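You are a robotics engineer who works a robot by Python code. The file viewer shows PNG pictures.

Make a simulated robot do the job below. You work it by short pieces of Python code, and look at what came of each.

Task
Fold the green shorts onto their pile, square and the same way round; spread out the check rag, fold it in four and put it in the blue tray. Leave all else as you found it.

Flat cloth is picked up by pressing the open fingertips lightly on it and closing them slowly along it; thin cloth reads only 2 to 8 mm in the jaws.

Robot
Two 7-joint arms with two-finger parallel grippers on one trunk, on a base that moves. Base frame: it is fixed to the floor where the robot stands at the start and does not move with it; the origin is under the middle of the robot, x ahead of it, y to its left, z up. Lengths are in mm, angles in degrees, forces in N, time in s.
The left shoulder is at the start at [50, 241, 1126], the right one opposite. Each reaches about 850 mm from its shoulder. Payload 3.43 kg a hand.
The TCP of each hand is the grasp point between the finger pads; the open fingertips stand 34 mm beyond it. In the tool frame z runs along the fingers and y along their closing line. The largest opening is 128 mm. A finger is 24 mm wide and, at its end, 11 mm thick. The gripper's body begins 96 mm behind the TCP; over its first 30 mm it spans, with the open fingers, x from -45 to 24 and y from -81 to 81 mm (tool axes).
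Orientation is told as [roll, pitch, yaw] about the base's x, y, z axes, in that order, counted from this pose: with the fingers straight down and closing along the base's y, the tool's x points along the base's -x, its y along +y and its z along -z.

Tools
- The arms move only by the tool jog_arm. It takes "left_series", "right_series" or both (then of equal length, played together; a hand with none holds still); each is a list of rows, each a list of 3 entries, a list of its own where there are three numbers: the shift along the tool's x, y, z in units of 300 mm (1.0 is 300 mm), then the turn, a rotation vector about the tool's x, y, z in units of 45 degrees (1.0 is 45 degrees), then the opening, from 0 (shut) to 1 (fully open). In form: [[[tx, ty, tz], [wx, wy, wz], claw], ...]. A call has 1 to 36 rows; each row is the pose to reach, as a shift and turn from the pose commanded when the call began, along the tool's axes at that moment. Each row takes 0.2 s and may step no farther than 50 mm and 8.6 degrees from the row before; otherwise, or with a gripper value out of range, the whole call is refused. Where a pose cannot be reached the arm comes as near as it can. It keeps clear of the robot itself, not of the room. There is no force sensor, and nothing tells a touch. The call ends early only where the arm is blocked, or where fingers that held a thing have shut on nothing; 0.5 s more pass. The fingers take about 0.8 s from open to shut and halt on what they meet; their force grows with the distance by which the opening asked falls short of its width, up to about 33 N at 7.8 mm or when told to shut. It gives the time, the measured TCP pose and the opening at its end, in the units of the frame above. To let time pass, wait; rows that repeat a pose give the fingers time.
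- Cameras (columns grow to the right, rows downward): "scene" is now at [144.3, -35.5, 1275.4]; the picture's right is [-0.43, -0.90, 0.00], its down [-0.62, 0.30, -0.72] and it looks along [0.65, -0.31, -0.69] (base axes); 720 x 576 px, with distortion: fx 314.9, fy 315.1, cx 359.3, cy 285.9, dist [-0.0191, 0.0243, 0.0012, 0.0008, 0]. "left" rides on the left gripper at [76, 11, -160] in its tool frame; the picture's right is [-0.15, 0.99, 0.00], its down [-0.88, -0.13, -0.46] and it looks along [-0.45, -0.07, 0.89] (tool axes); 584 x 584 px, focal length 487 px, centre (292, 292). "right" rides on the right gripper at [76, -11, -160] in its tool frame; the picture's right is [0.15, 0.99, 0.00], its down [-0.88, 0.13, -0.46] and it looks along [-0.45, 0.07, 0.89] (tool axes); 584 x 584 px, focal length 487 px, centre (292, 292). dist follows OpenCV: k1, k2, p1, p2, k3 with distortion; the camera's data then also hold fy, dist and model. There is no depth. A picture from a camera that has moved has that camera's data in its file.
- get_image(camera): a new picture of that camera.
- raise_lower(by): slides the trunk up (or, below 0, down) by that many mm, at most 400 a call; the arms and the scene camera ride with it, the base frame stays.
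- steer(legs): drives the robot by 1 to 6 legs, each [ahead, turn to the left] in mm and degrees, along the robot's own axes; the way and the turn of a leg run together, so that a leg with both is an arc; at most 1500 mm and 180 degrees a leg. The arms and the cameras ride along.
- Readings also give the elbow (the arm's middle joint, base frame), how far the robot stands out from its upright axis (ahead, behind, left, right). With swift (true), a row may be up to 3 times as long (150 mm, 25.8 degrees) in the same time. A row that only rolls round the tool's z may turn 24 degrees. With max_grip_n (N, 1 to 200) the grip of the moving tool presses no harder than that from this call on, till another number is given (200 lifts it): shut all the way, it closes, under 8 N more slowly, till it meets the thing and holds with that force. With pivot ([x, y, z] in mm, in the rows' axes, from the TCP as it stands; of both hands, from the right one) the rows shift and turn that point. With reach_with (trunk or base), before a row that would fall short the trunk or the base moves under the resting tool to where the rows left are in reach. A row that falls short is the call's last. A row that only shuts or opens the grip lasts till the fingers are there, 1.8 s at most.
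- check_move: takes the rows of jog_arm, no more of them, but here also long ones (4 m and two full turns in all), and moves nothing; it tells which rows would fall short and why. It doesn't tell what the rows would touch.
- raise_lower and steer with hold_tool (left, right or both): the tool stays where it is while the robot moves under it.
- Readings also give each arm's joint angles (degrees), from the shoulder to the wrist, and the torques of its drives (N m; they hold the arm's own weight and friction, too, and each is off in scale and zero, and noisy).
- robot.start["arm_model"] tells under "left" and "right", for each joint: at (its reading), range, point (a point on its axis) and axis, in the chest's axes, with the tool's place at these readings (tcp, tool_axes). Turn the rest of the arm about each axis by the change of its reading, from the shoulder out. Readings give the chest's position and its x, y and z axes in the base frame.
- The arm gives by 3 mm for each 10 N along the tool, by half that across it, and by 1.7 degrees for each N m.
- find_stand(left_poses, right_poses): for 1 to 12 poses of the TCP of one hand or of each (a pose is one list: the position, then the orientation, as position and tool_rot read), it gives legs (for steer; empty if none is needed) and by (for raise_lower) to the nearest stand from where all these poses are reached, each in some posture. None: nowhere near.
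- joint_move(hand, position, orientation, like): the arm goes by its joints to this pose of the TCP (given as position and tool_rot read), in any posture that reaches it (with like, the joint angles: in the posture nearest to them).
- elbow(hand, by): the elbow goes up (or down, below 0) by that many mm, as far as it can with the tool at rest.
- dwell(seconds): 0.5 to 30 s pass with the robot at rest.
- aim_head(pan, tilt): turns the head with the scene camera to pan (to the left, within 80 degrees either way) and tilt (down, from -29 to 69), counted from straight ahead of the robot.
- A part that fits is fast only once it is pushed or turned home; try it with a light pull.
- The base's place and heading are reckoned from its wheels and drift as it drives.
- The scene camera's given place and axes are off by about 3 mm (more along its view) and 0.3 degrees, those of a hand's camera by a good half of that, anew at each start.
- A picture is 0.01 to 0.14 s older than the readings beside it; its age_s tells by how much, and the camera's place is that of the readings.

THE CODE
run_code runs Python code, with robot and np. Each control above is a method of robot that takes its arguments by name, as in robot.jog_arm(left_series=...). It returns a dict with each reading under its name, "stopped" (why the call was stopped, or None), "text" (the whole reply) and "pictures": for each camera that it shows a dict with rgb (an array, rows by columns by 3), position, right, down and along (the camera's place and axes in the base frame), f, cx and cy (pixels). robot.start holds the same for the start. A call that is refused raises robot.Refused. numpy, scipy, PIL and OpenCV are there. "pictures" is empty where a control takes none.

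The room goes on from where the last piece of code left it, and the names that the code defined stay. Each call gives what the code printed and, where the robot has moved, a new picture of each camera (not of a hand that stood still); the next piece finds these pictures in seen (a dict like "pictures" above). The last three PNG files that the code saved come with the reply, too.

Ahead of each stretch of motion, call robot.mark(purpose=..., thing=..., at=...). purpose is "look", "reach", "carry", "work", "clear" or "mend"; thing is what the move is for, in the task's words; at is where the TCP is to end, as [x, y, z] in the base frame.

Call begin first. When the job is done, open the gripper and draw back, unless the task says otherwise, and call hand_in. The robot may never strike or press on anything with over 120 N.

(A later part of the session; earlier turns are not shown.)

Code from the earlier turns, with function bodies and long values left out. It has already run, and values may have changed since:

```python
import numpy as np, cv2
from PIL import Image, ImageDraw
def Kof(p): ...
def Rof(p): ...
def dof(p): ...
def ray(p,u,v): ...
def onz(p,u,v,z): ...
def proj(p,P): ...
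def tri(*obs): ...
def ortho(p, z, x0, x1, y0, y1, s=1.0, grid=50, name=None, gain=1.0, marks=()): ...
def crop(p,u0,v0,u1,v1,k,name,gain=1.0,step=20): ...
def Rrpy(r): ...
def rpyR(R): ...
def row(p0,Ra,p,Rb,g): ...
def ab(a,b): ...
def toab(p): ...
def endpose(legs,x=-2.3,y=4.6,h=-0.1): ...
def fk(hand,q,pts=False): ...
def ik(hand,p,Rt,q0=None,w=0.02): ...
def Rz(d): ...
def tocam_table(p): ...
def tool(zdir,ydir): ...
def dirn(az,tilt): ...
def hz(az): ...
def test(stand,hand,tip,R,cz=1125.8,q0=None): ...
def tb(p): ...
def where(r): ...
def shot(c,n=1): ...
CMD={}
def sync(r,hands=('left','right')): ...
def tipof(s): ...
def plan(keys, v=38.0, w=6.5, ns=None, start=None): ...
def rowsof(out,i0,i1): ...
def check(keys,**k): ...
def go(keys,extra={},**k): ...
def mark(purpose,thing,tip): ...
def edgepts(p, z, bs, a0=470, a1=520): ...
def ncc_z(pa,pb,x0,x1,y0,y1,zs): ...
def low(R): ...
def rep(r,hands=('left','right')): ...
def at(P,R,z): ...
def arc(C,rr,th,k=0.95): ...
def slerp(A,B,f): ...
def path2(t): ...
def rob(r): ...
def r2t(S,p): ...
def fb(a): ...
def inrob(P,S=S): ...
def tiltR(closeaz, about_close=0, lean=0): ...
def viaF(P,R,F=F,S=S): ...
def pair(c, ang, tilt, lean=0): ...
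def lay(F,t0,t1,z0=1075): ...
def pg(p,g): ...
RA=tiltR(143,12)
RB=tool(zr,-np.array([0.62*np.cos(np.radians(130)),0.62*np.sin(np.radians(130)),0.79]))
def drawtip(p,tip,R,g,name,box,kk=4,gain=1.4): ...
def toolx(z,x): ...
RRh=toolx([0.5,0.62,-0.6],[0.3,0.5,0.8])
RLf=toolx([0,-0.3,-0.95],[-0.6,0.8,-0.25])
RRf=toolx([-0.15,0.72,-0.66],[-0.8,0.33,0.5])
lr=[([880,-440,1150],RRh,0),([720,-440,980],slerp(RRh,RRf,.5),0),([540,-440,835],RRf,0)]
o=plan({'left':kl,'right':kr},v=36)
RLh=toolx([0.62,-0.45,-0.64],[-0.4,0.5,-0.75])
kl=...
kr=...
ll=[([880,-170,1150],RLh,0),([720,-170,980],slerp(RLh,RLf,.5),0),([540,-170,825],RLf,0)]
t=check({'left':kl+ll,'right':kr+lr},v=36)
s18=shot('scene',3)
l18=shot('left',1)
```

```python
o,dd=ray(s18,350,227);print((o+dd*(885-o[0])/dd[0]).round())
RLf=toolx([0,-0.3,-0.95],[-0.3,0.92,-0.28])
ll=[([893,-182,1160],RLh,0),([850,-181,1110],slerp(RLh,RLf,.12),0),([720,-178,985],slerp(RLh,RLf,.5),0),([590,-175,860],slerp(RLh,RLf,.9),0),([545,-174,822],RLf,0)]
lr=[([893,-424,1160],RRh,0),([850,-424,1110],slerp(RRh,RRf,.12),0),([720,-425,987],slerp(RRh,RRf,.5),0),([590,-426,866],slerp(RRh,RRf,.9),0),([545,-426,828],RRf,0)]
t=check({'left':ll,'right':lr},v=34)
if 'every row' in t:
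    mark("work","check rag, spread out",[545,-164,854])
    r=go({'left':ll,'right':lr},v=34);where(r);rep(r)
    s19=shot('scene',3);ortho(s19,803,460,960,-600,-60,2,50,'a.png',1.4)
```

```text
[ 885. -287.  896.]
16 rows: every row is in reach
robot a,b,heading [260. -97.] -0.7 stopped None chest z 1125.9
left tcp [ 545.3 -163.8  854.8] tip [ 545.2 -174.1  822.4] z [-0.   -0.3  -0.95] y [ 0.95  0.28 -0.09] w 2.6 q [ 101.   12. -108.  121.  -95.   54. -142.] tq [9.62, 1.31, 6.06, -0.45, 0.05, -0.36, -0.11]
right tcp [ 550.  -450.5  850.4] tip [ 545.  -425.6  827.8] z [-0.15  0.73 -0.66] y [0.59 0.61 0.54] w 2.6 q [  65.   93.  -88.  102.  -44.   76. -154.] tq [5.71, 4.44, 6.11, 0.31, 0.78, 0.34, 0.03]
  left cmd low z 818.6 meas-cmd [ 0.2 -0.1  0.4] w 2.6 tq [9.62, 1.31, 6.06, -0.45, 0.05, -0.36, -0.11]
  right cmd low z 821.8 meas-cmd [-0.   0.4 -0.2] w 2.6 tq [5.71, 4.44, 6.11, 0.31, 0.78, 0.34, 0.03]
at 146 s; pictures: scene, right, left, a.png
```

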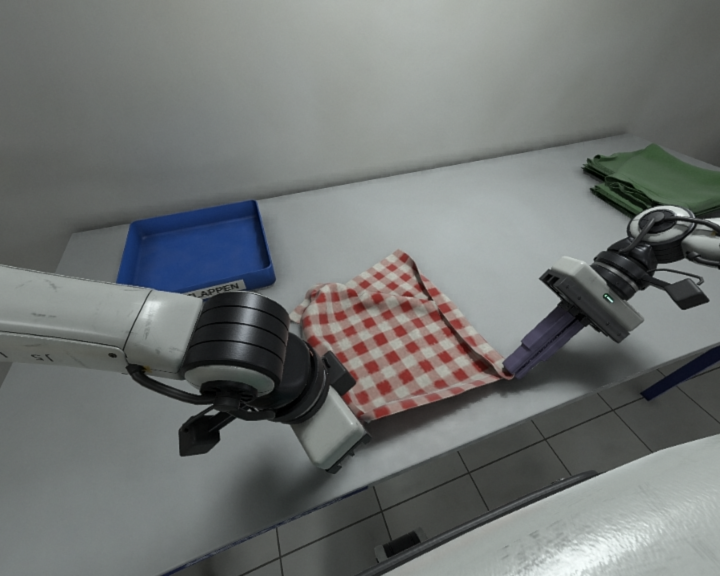

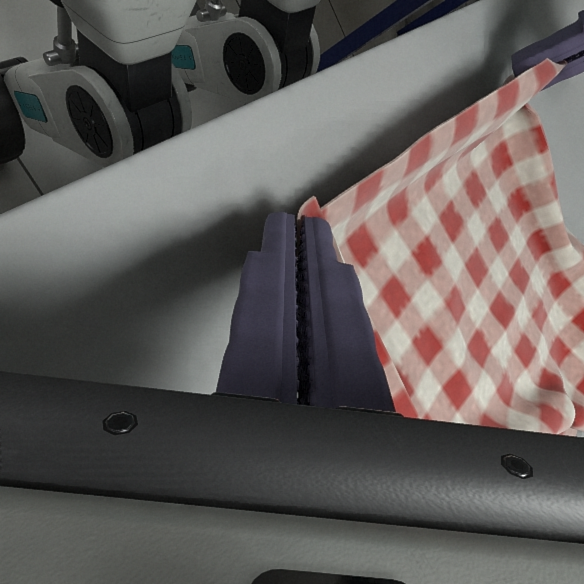

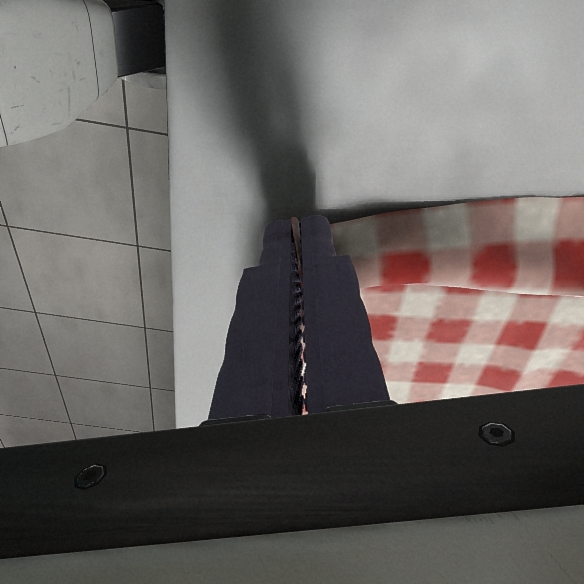

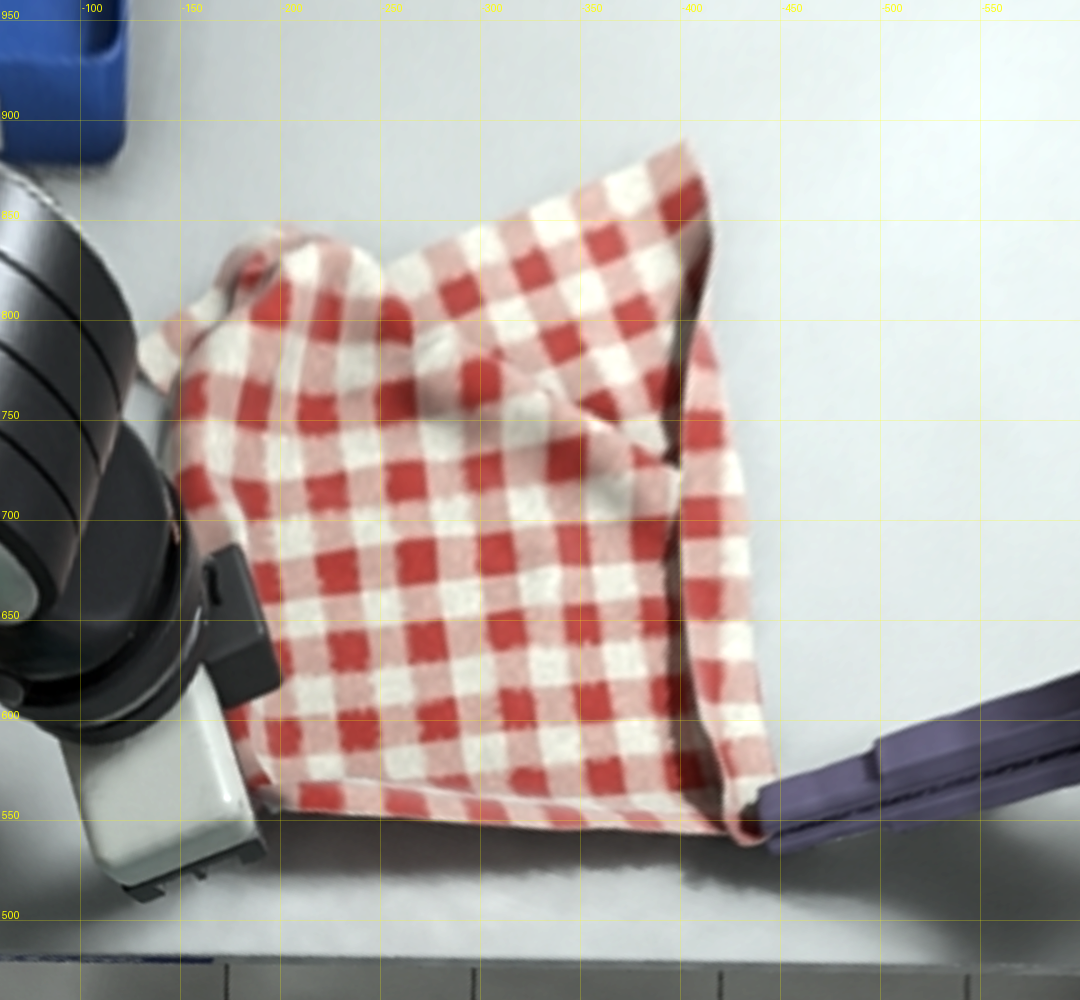

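```python
k={'left':[([545,-170,826],RLf,36),([545,-135,835],RLf,40),([570,-70,900],RLf,50)],'right':[([545,-432,836],RRf,36),([548,-480,845],RRf,40),([570,-540,905],RRf,50)]}
t=check(k,ns=[4,2,2])
if 'every row' in t:
    mark("clear","check rag",[570,-60,932])
    r=go(k,ns=[4,2,2])
    s20=shot('scene',6);ortho(s20,803,460,960,-600,-60,2,50,'a.png',1.4)
```

```text
9 rows: every row is in reach
at 153 s; pictures: scene, right, left, a.png
```

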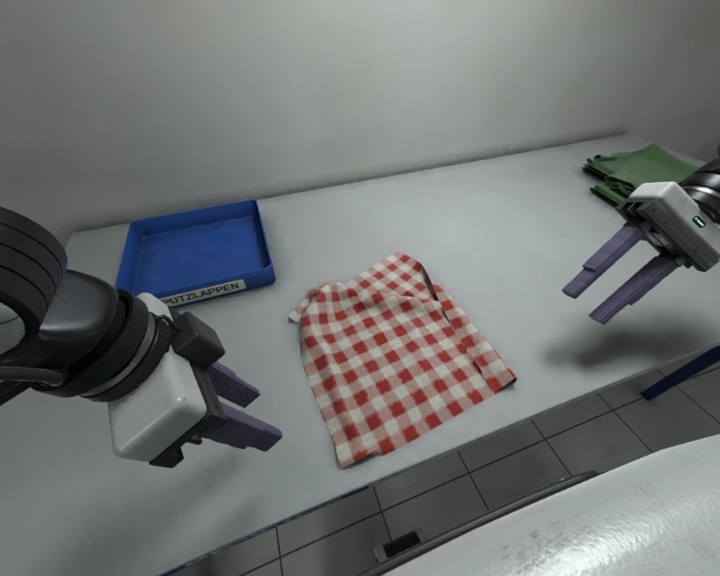

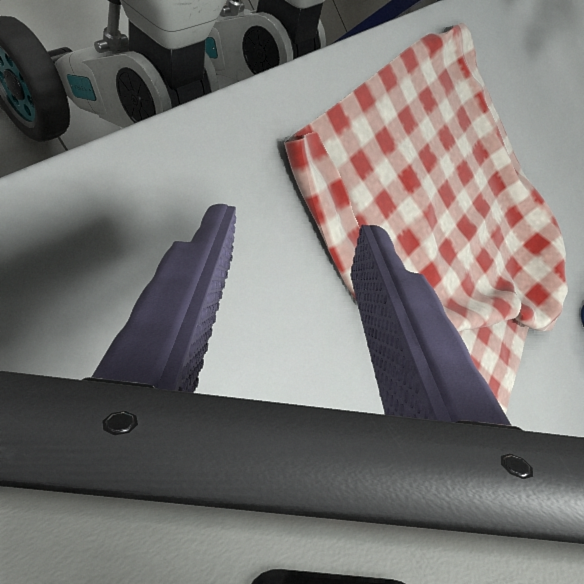

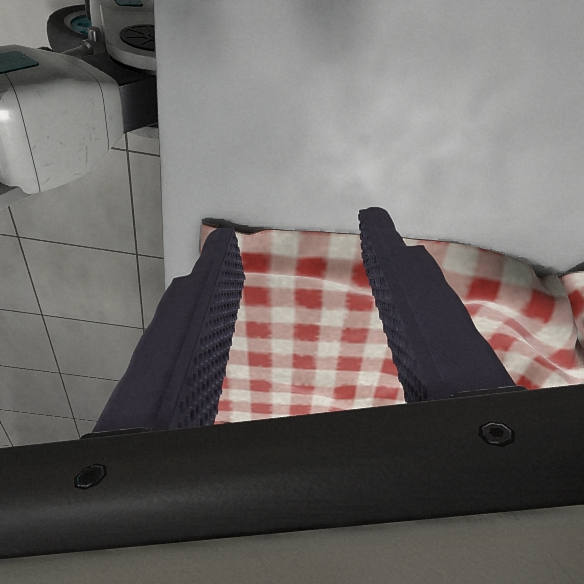

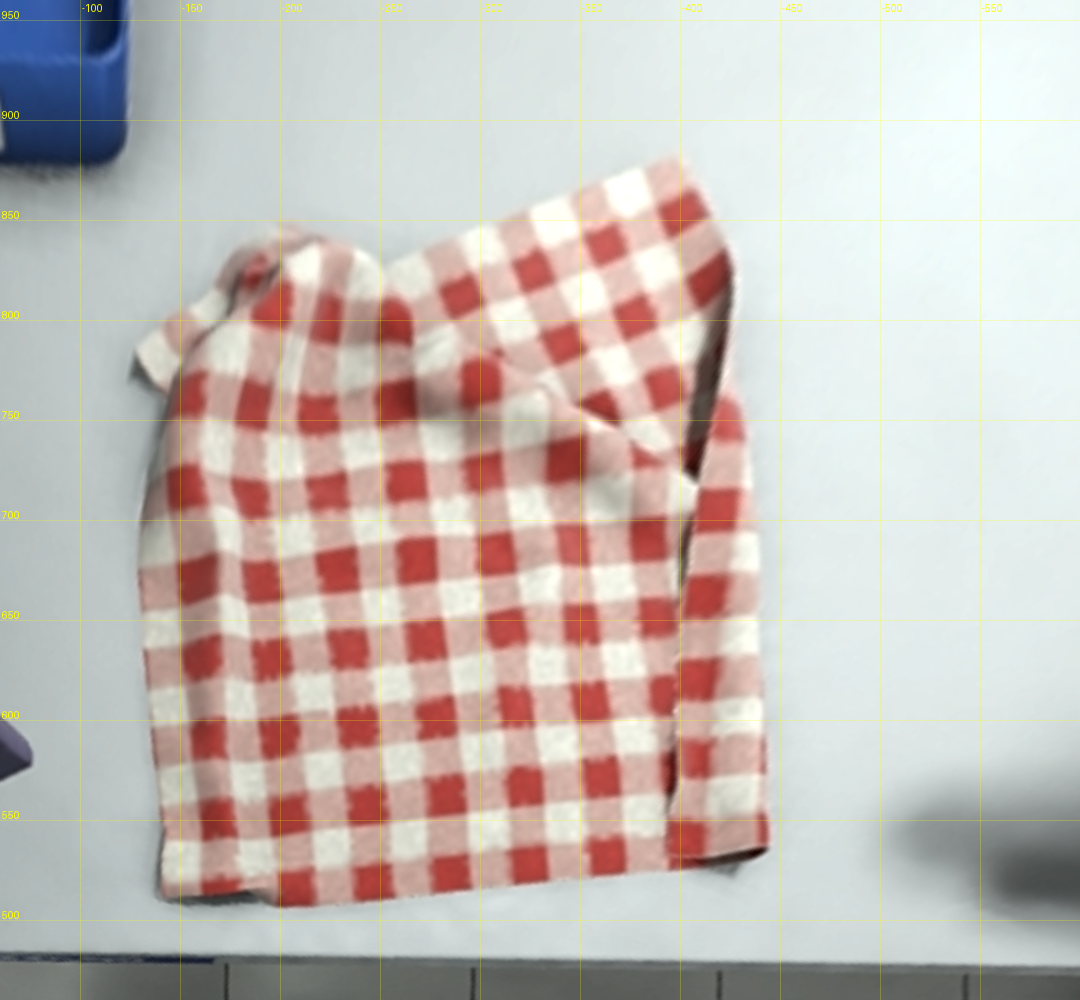

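```python
RsL=tool(dirn(-30,6),hz(90+15));RsR=tool(dirn(0,3),hz(90-45))
A0=np.array([782,-138,800.]);B0=np.array([865,-394,800.])
kl=[([700,-100,900],slerp(CMD['left'][1],RsL,.7),10),(at(A0,RsL,830),RsL,0)]
kr=[([740,-480,905],slerp(CMD['right'][1],RsR,.7),10),(at(B0,RsR,830),RsR,0)]
RsL2=Rz(-33)@tool(dirn(3,9),hz(90+15));RsR2=Rz(-18)@RsR
A1=np.array([850,-128,800.]);B1=np.array([875,-455,800.])
t=check({'left':kl+[(at(A0,RsL,799),RsL,0),(at(A1,RsL2,799),RsL2,0)],'right':kr+[(at(B0,RsR,799),RsR,0),(at(B1,RsR2,799),RsR2,0)]},w=7.5)
if 'every row' in t:
    mark("reach","check rag, far corners",A0+[0,0,34])
    r=go({'left':kl,'right':kr},w=7.5);where(r)
    l21=shot('left',3);r21=shot('right',3)
    ortho(l21,803,700,880,-240,-60,5,20,'a.png',1.3,[A0]);ortho(r21,803,760,940,-480,-300,5,20,'b.png',1.3,[B0])
```

```text
19 rows: every row is in reach
robot a,b,heading [260. -97.] -0.7 stopped None chest z 1126.0
left tcp [ 778.3 -137.2  865.2] tip [ 781.1 -138.9  831.4] z [ 0.08 -0.05 -1.  ] y [-0.26  0.96 -0.07] w 0.0 q [ 102.    1. -114.   70.  -73.   68. -100.] tq [14.04, 2.37, 4.99, -2.27, -0.1, -0.15, 0.02]
right tcp [ 863.4 -394.1  865.1] tip [ 865.  -394.1  831.1] z [ 0.05  0.   -1.  ] y [0.7  0.71 0.03] w 0.0 q [  85.   35.  -86.   60.  -95.   87. -110.] tq [15.16, 0.1, 5.21, 0.72, 0.01, -0.19, 0.04]
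at 156 s; pictures: scene, right, left, a.png, b.png
```

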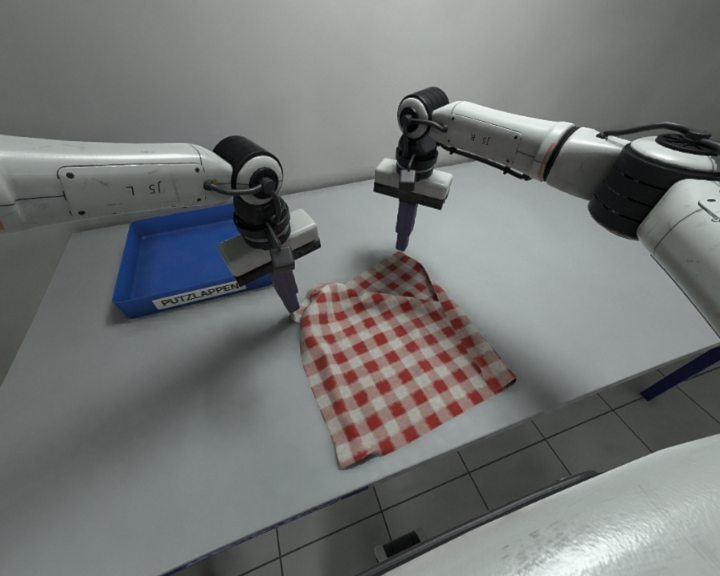

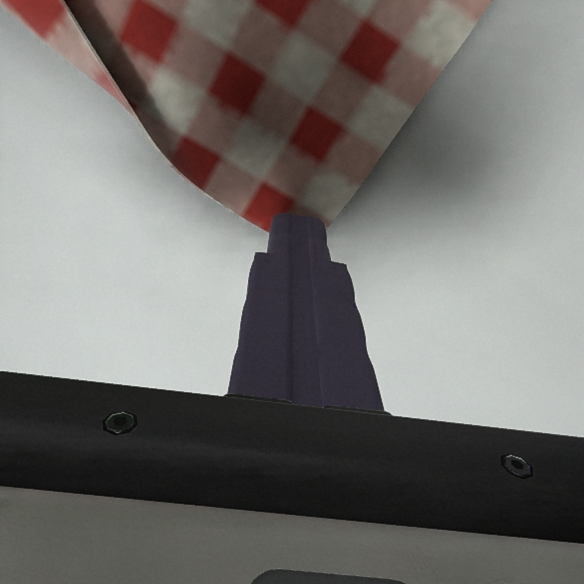

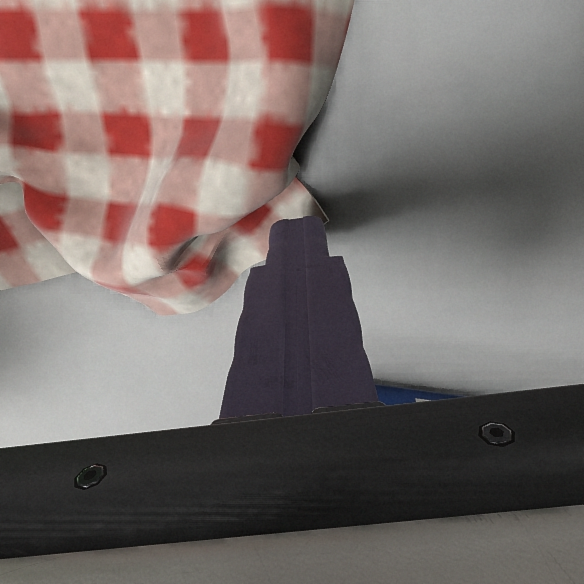

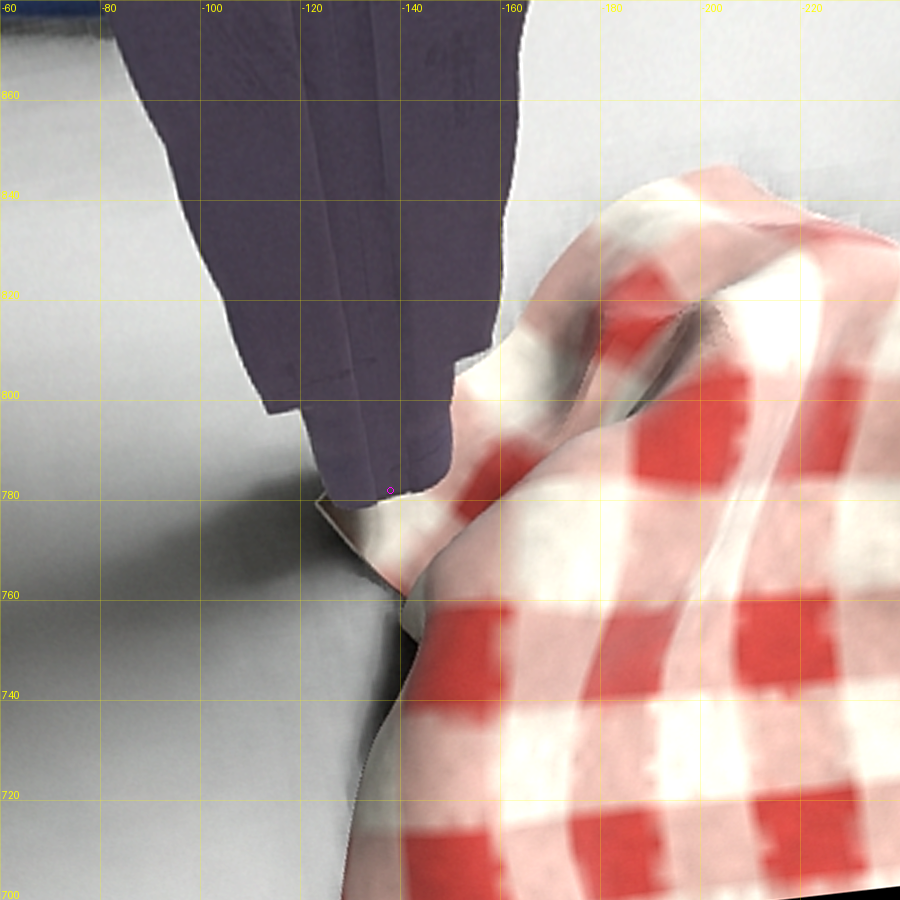

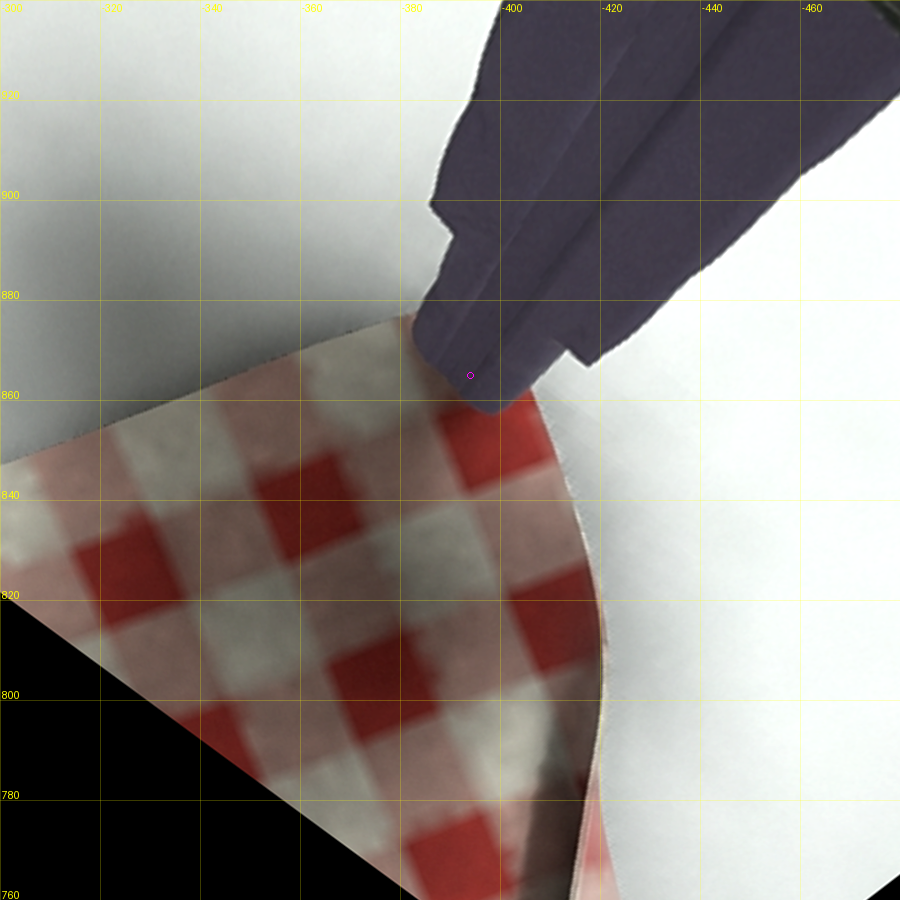

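```python
A0=np.array([785,-138,800.]);B0=np.array([866,-390,800.])
r=go({'left':[(at(A0,RsL,799.3),RsL,0)],'right':[(at(B0,RsR,799.3),RsR,0)]},ns=[3]);rep(r)
A1=np.array([852,-126,800.]);B1=np.array([878,-452,800.])
mark("work","check rag, spread out",A1+[0,0,34])
r=go({'left':[(at((A0+A1)/2+[-6,8,0],RsL,799.3),slerp(RsL,RsL2,.5),0),(at(A1,RsL2,799.3),RsL2,0)],'right':[(at((B0+B1)/2+[0,-6,0],RsR,799.3),slerp(RsR,RsR2,.5),0),(at(B1,RsR2,799.3),RsR2,0)]},ns=[4,4]);rep(r)
s22=shot('scene',6);ortho(s22,803,460,960,-600,-60,2,50,'a.png',1.4);
```

```text
left cmd low z 799.3 meas-cmd [-0.3 -0.   2.7] w 0.0 tq [12.03, 1.46, 4.09, -1.44, 0.05, -0.07, -0.05]
  right cmd low z 799.3 meas-cmd [0.2 0.6 2.3] w 0.0 tq [13.43, -0.47, 4.45, 0.35, 0.23, -0.28, -0.04]
  left cmd low z 799.3 meas-cmd [-0.6  0.1  2.2] w 0.0 tq [13.68, 1.31, 3.35, -1.54, -0.1, -0.42, 0.02]
  right cmd low z 799.3 meas-cmd [-0.2  1.   2.3] w 0.0 tq [14.3, 0.57, 3.84, 0.0, -0.3, -0.23, -0.01]
at 159 s; pictures: scene, right, left, a.png
```

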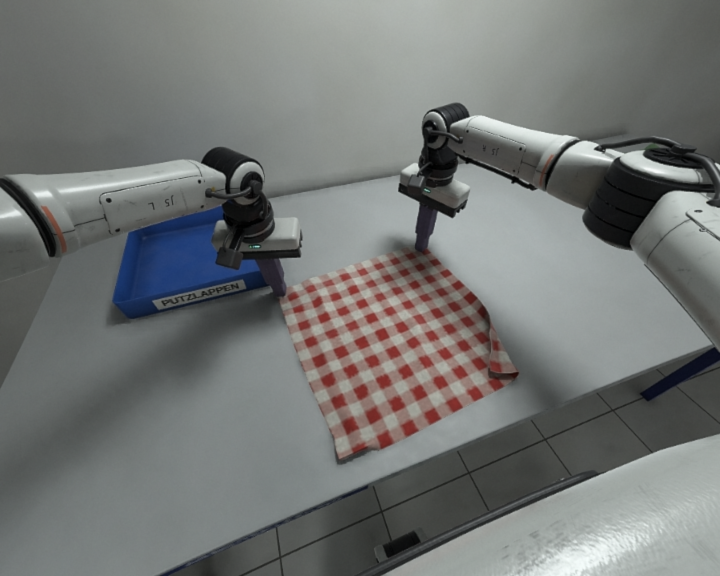

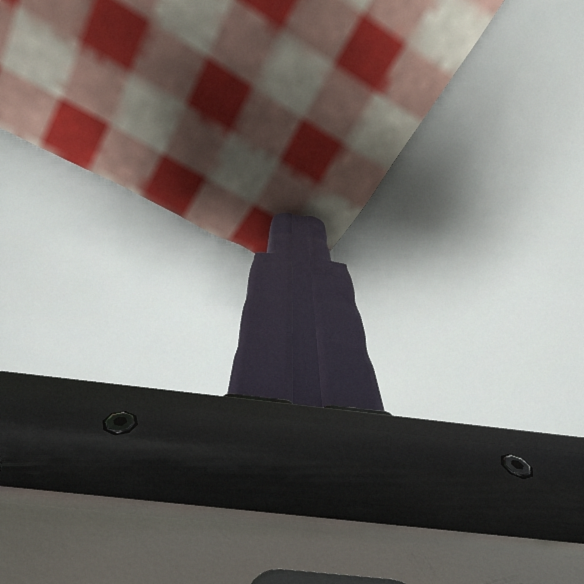

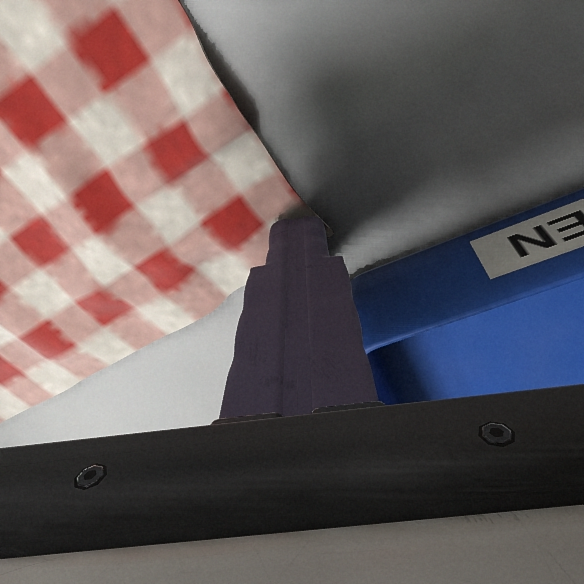

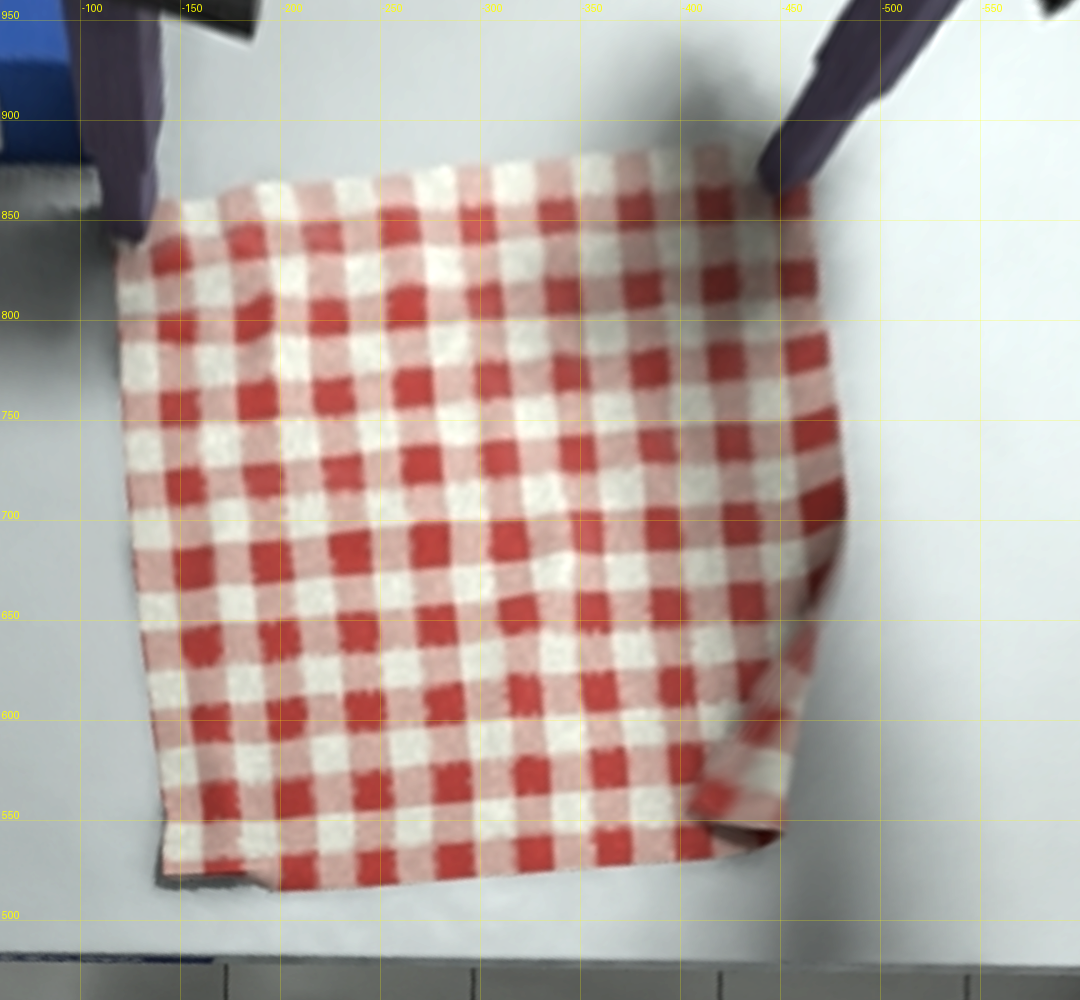

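```python
Rw=tool(dirn(180,4),hz(90-85))
k={'right':[([870,-450,835],RsR2,0),([700,-400,870],slerp(RsR2,Rw,.5),0),([570,-372,830],Rw,0),([563,-378,805.5],Rw,0),([541,-484,804.5],Rw,0),([538,-500,850],Rw,25)]}
ns=[2,3,3,2,5,2]
t=check(k,ns=ns)
if 'every row' in t:
    mark("work","check rag, spread out",[541,-484,838])
    r=go(k,ns=ns);where(r)
    s23=shot('scene',6);ortho(s23,803,460,960,-600,-60,2,50,'a.png',1.4);
```

```text
20 rows: every row is in reach
robot a,b,heading [260. -97.] -0.7 stopped None chest z 1125.4
left tcp [ 847.3 -123.7  837. ] tip [ 852.  -126.3  803.4] z [ 0.14 -0.08 -0.99] y [ 0.31  0.95 -0.03] w 0.0 q [  94.   -2. -111.   52.  -77.   67. -145.] tq [12.89, 0.65, 4.05, -1.73, -0.07, -0.22, -0.04]
right tcp [ 540.  -499.5  884.8] tip [ 537.8 -499.7  850.9] z [-0.07 -0.   -1.  ] y [ 0.99  0.09 -0.07] w 25.0 q [ 79.  95. -80. 130. -88.  91. -61.] tq [4.44, 1.34, 5.38, -0.1, 0.04, 0.1, 0.05]
at 164 s; pictures: scene, right, a.png
```

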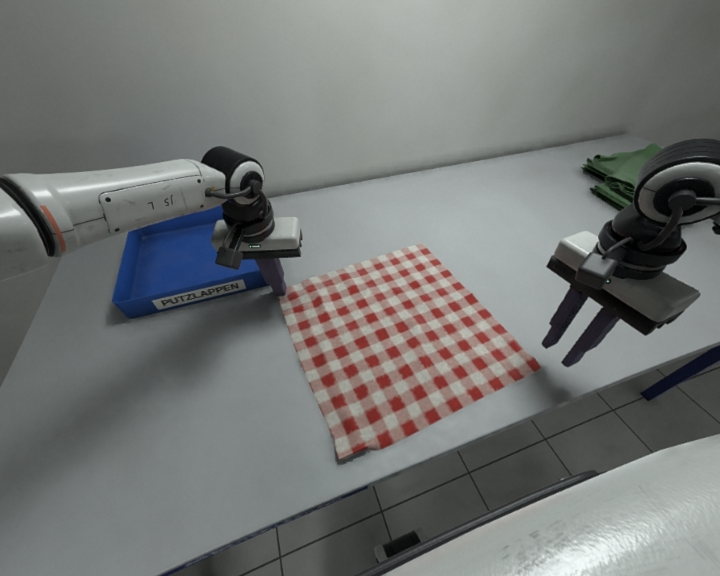

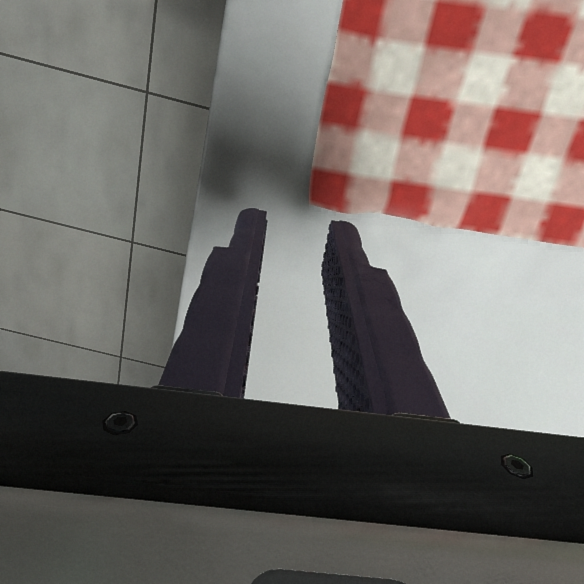

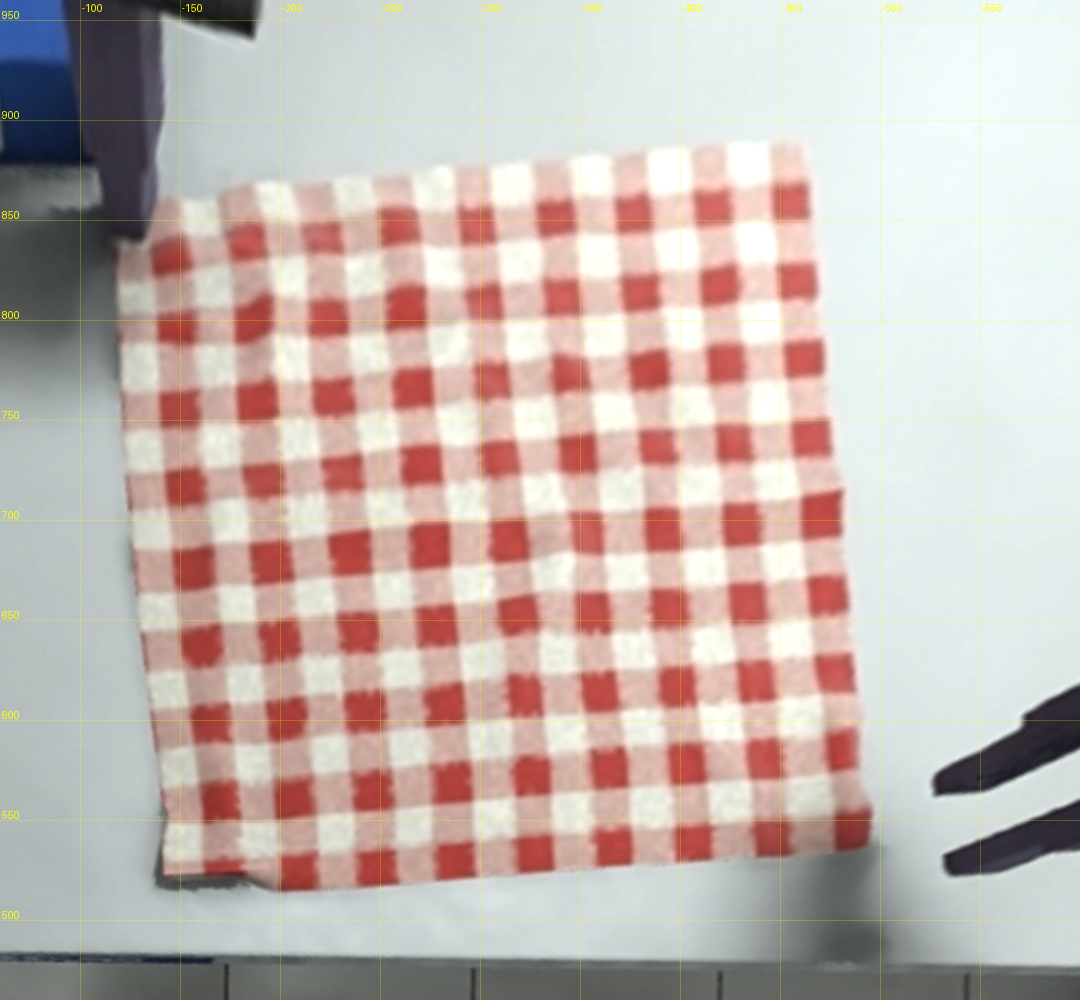

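```python
RfL=tiltR(184.7,5,2);RfR=tiltR(4.7,0,2)
print(RfL[:,2].round(2),RfR[:,2].round(2))
e=hz(4.7)
FL=np.array([511,-156,800.])+16*e;FR=np.array([536,-479,800.])+16*e
kl=[([845,-128,835],RsL2,5),([680,-140,880],slerp(RsL2,RfL,.55),25),(at(FL,RfL,840),RfL,40)]
kr=[([540,-497,851],None,28),([546,-490,848],slerp(CMD['right'][1],RfR,.6),34),(at(FR,RfR,840),RfR,40)]
EL=np.array([828,-133,807.]);ER=np.array([854,-452,807.])
t=check({'left':kl+[(at(FL,RfL,800),RfL,40),((FL+EL)/2+[0,0,135],RfL,0),(EL,RfL,0),(EL+[22,-6,4],tiltR(184.7,12,0),0)],'right':kr+[(at(FR,RfR,800),RfR,40),((FR+ER)/2+[0,0,135],RfR,0),(ER,RfR,0),(ER+[35,0,4],RfR,0)]},w=7.5)
if 'every row' in t:
    mark("reach","check rag, near corners",FL+[0,0,34])
    r=go({'left':kl,'right':kr},w=7.5);where(r)
    l24=shot('left',3);r24=shot('right',3);s24=shot('scene',4)
    ortho(l24,803,460,640,-250,-70,5,20,'a.png',1.3,[FL+20*e,FL-20*e]);ortho(r24,803,470,650,-560,-380,5,20,'b.png',1.3,[FR+20*e,FR-20*e]);ortho(s24,803,460,960,-600,-60,2,50,'c.png',1.4)
```

```text
[-0.03 -0.09 -1.  ] [ 0.03  0.   -1.  ]
30 rows: every row is in reach
robot a,b,heading [260. -97.] -0.7 stopped None chest z 1124.9
left tcp [ 527.7 -150.9  875.3] tip [ 526.8 -154.   841.4] z [-0.02 -0.09 -1.  ] y [-1.   -0.08  0.03] w 41.0 q [ 125.   -3. -118.  117.  -65.   45.   17.] tq [8.07, 4.23, 4.31, -2.79, 0.03, -0.04, -0.08]
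right tcp [ 550.5 -477.9  873.8] tip [ 551.6 -477.8  839.8] z [ 0.03  0.   -1.  ] y [1.   0.08 0.03] w 40.0 q [ 77.  95. -81. 134. -93.  85. -56.] tq [4.85, 2.45, 5.3, 0.19, 0.06, -0.06, -0.02]
at 169 s; pictures: scene, right, left, a.png, b.png, c.png
```

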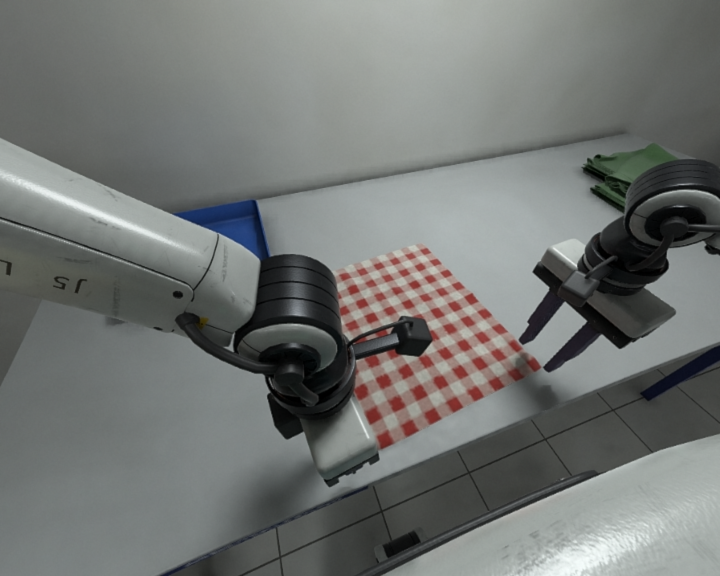

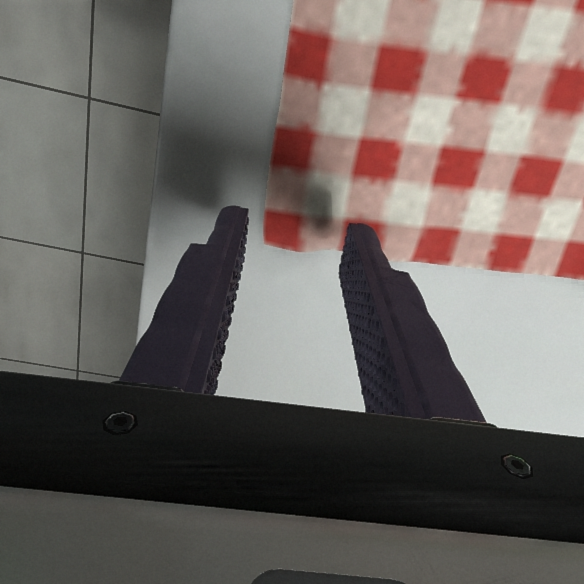

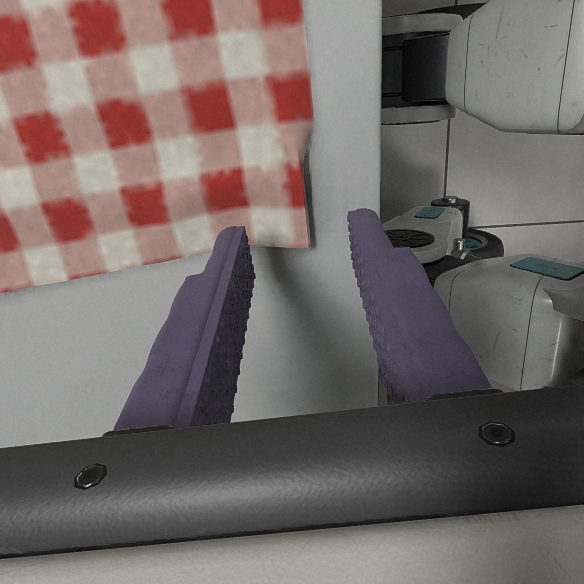

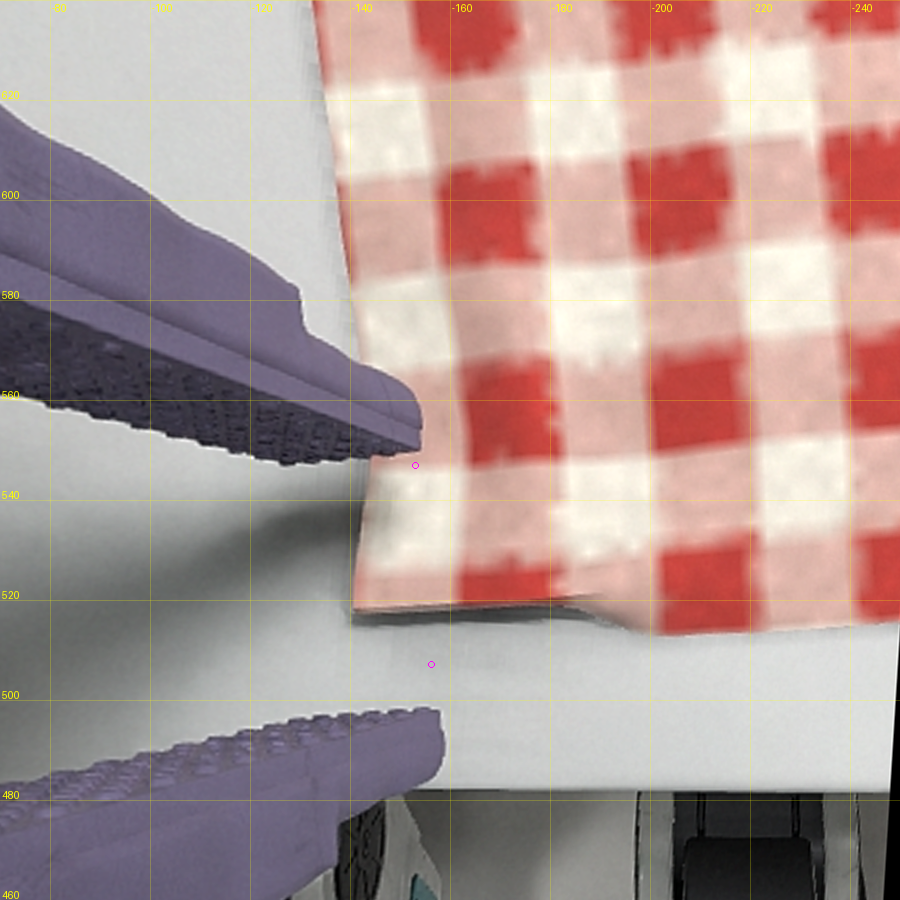

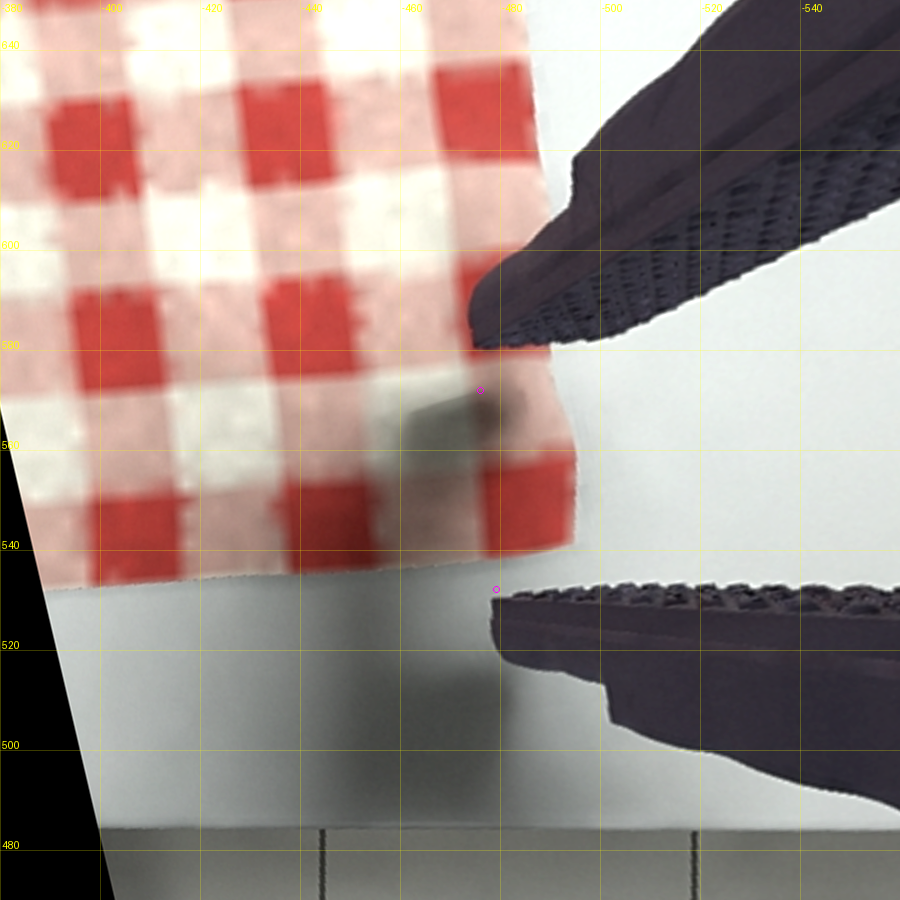

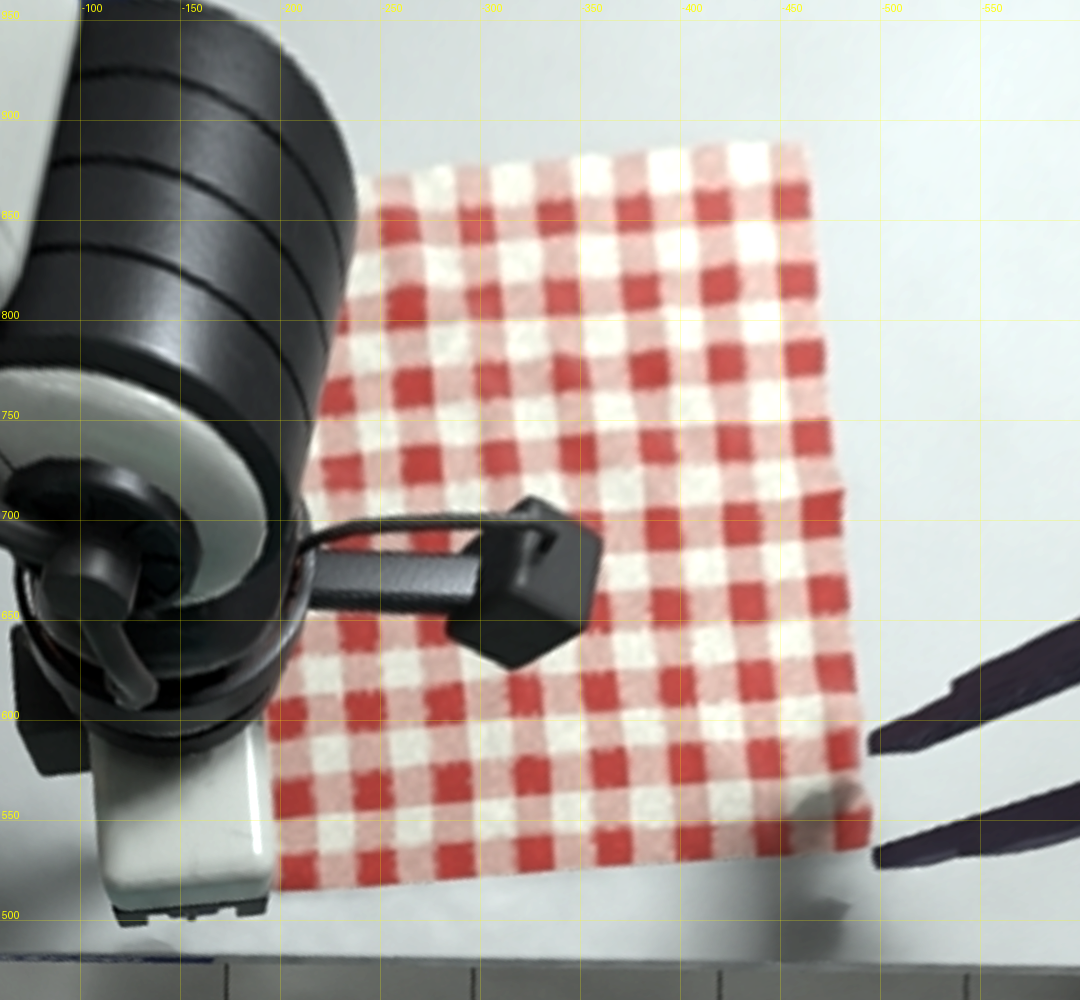

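```python
RfL=tiltR(184.7,5,-2)
FL=np.array([530,-156,800.]);FR=np.array([556,-478,800.])
r=go({'left':[(at(FL,RfL,800),RfL,40)],'right':[(at(FR,RfR,799.6),RfR,40)]},ns=[3]);rep(r)
r=go({'left':[(at(FL+15*e,RfL,799.6),RfL,0),(None,None,0)],'right':[(at(FR+15*e,RfR,799.2),RfR,0),(None,None,0)]},ns=[7,2]);rep(r)
if r['stopped']:
    r=go({'left':[(None,None,0),(None,None,0)],'right':[(None,None,0),(None,None,0)]},ns=[1,2]);rep(r)
```

```text
left cmd low z 800.0 meas-cmd [ 0.1 -0.5  0.8] w 41.0 tq [8.15, 4.02, 3.05, -2.51, -0.07, 0.04, -0.06]
  right cmd low z 799.6 meas-cmd [0.1 0.2 1.4] w 40.0 tq [3.62, 2.94, 4.17, 0.43, -0.02, -0.31, -0.03]
  left cmd low z 799.6 meas-cmd [-0.3 -0.2  1.3] w 2.6 tq [8.28, 3.98, 3.2, -2.1, -0.17, -0.06, -0.01]
  right cmd low z 799.2 meas-cmd [0.1 0.3 2. ] w 7.7 tq [4.29, 2.29, 4.3, 0.0, -0.28, -0.24, 0.0]
at 172 s; pictures: scene, right, left
```

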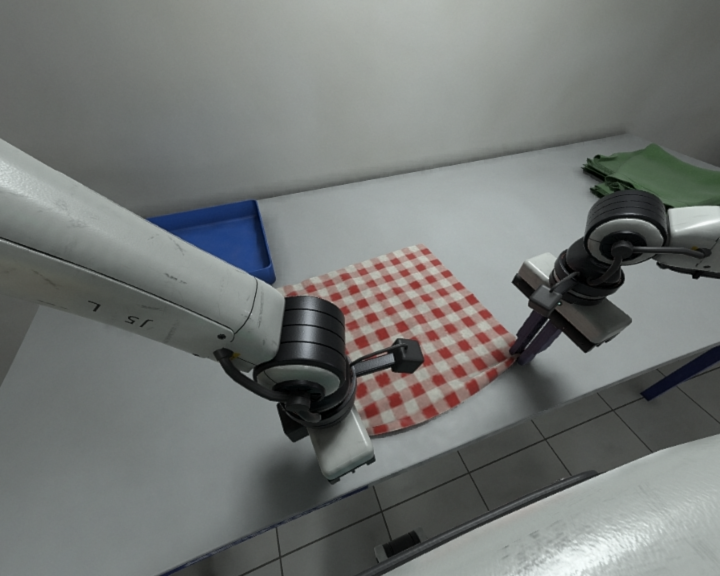

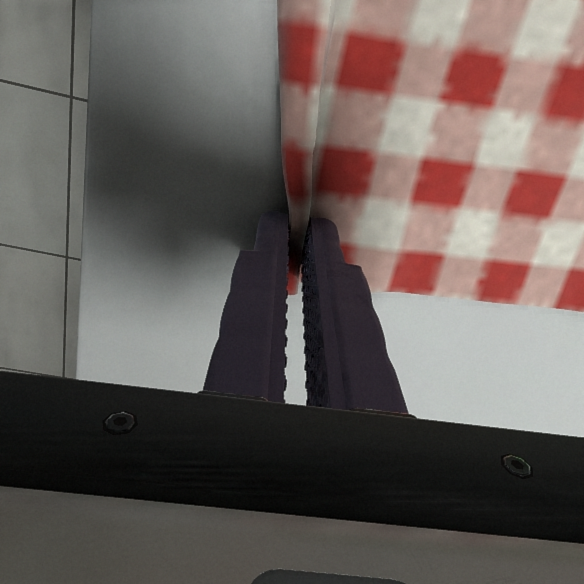

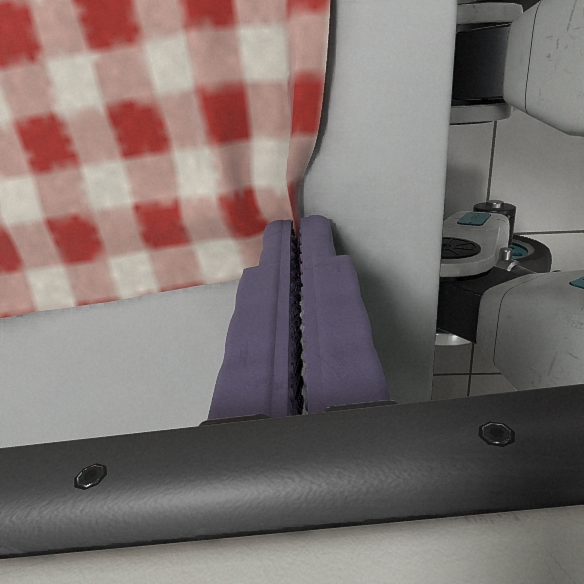

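```python
SL=FL+15*e;SR=FR+15*e
EL=np.array([822,-133,807.]);ER=np.array([854,-453,807.])
def tp(S_,E_,f,h): p=S_+(E_-S_)*f;p[2]=802+h;return p
RfL2=tiltR(184.7,7,0);RfR2=tiltR(4.7,0,-6)
up=[(0.02,16),(0.22,72),(0.5,128)]
mark("work","check rag, first fold",EL+[0,0,34])
r=go({'left':[(tp(SL,EL,f,h),slerp(RfL,RfL2,f),0) for f,h in up],'right':[(tp(SR,ER,f,h),slerp(RfR,RfR2,f),0) for f,h in up]},v=28);where(r)
s25=shot('scene',2);crop(s25,200,150,560,450,4,'a.png',1.3)
```

```text
robot a,b,heading [260. -97.] -0.7 stopped None chest z 1126.5
left tcp [ 682.6 -140.5  964.3] tip [ 683.6 -144.1  930.5] z [ 0.03 -0.11 -0.99] y [-1.   -0.08 -0.02] w 2.6 q [ 122.    6. -115.   92.  -56.   65.  -12.] tq [11.66, 2.67, 4.62, -3.25, -0.04, -0.24, 0.1]
right tcp [ 713.7 -464.1  964.5] tip [ 712.6 -464.1  930.5] z [-0.03 -0.   -1.  ] y [ 1.    0.08 -0.03] w 7.7 q [ 92.  62. -79.  96. -87. 104. -61.] tq [11.58, 0.19, 6.67, 0.04, -0.04, -0.11, 0.04]
at 174 s; pictures: scene, right, left, a.png
```

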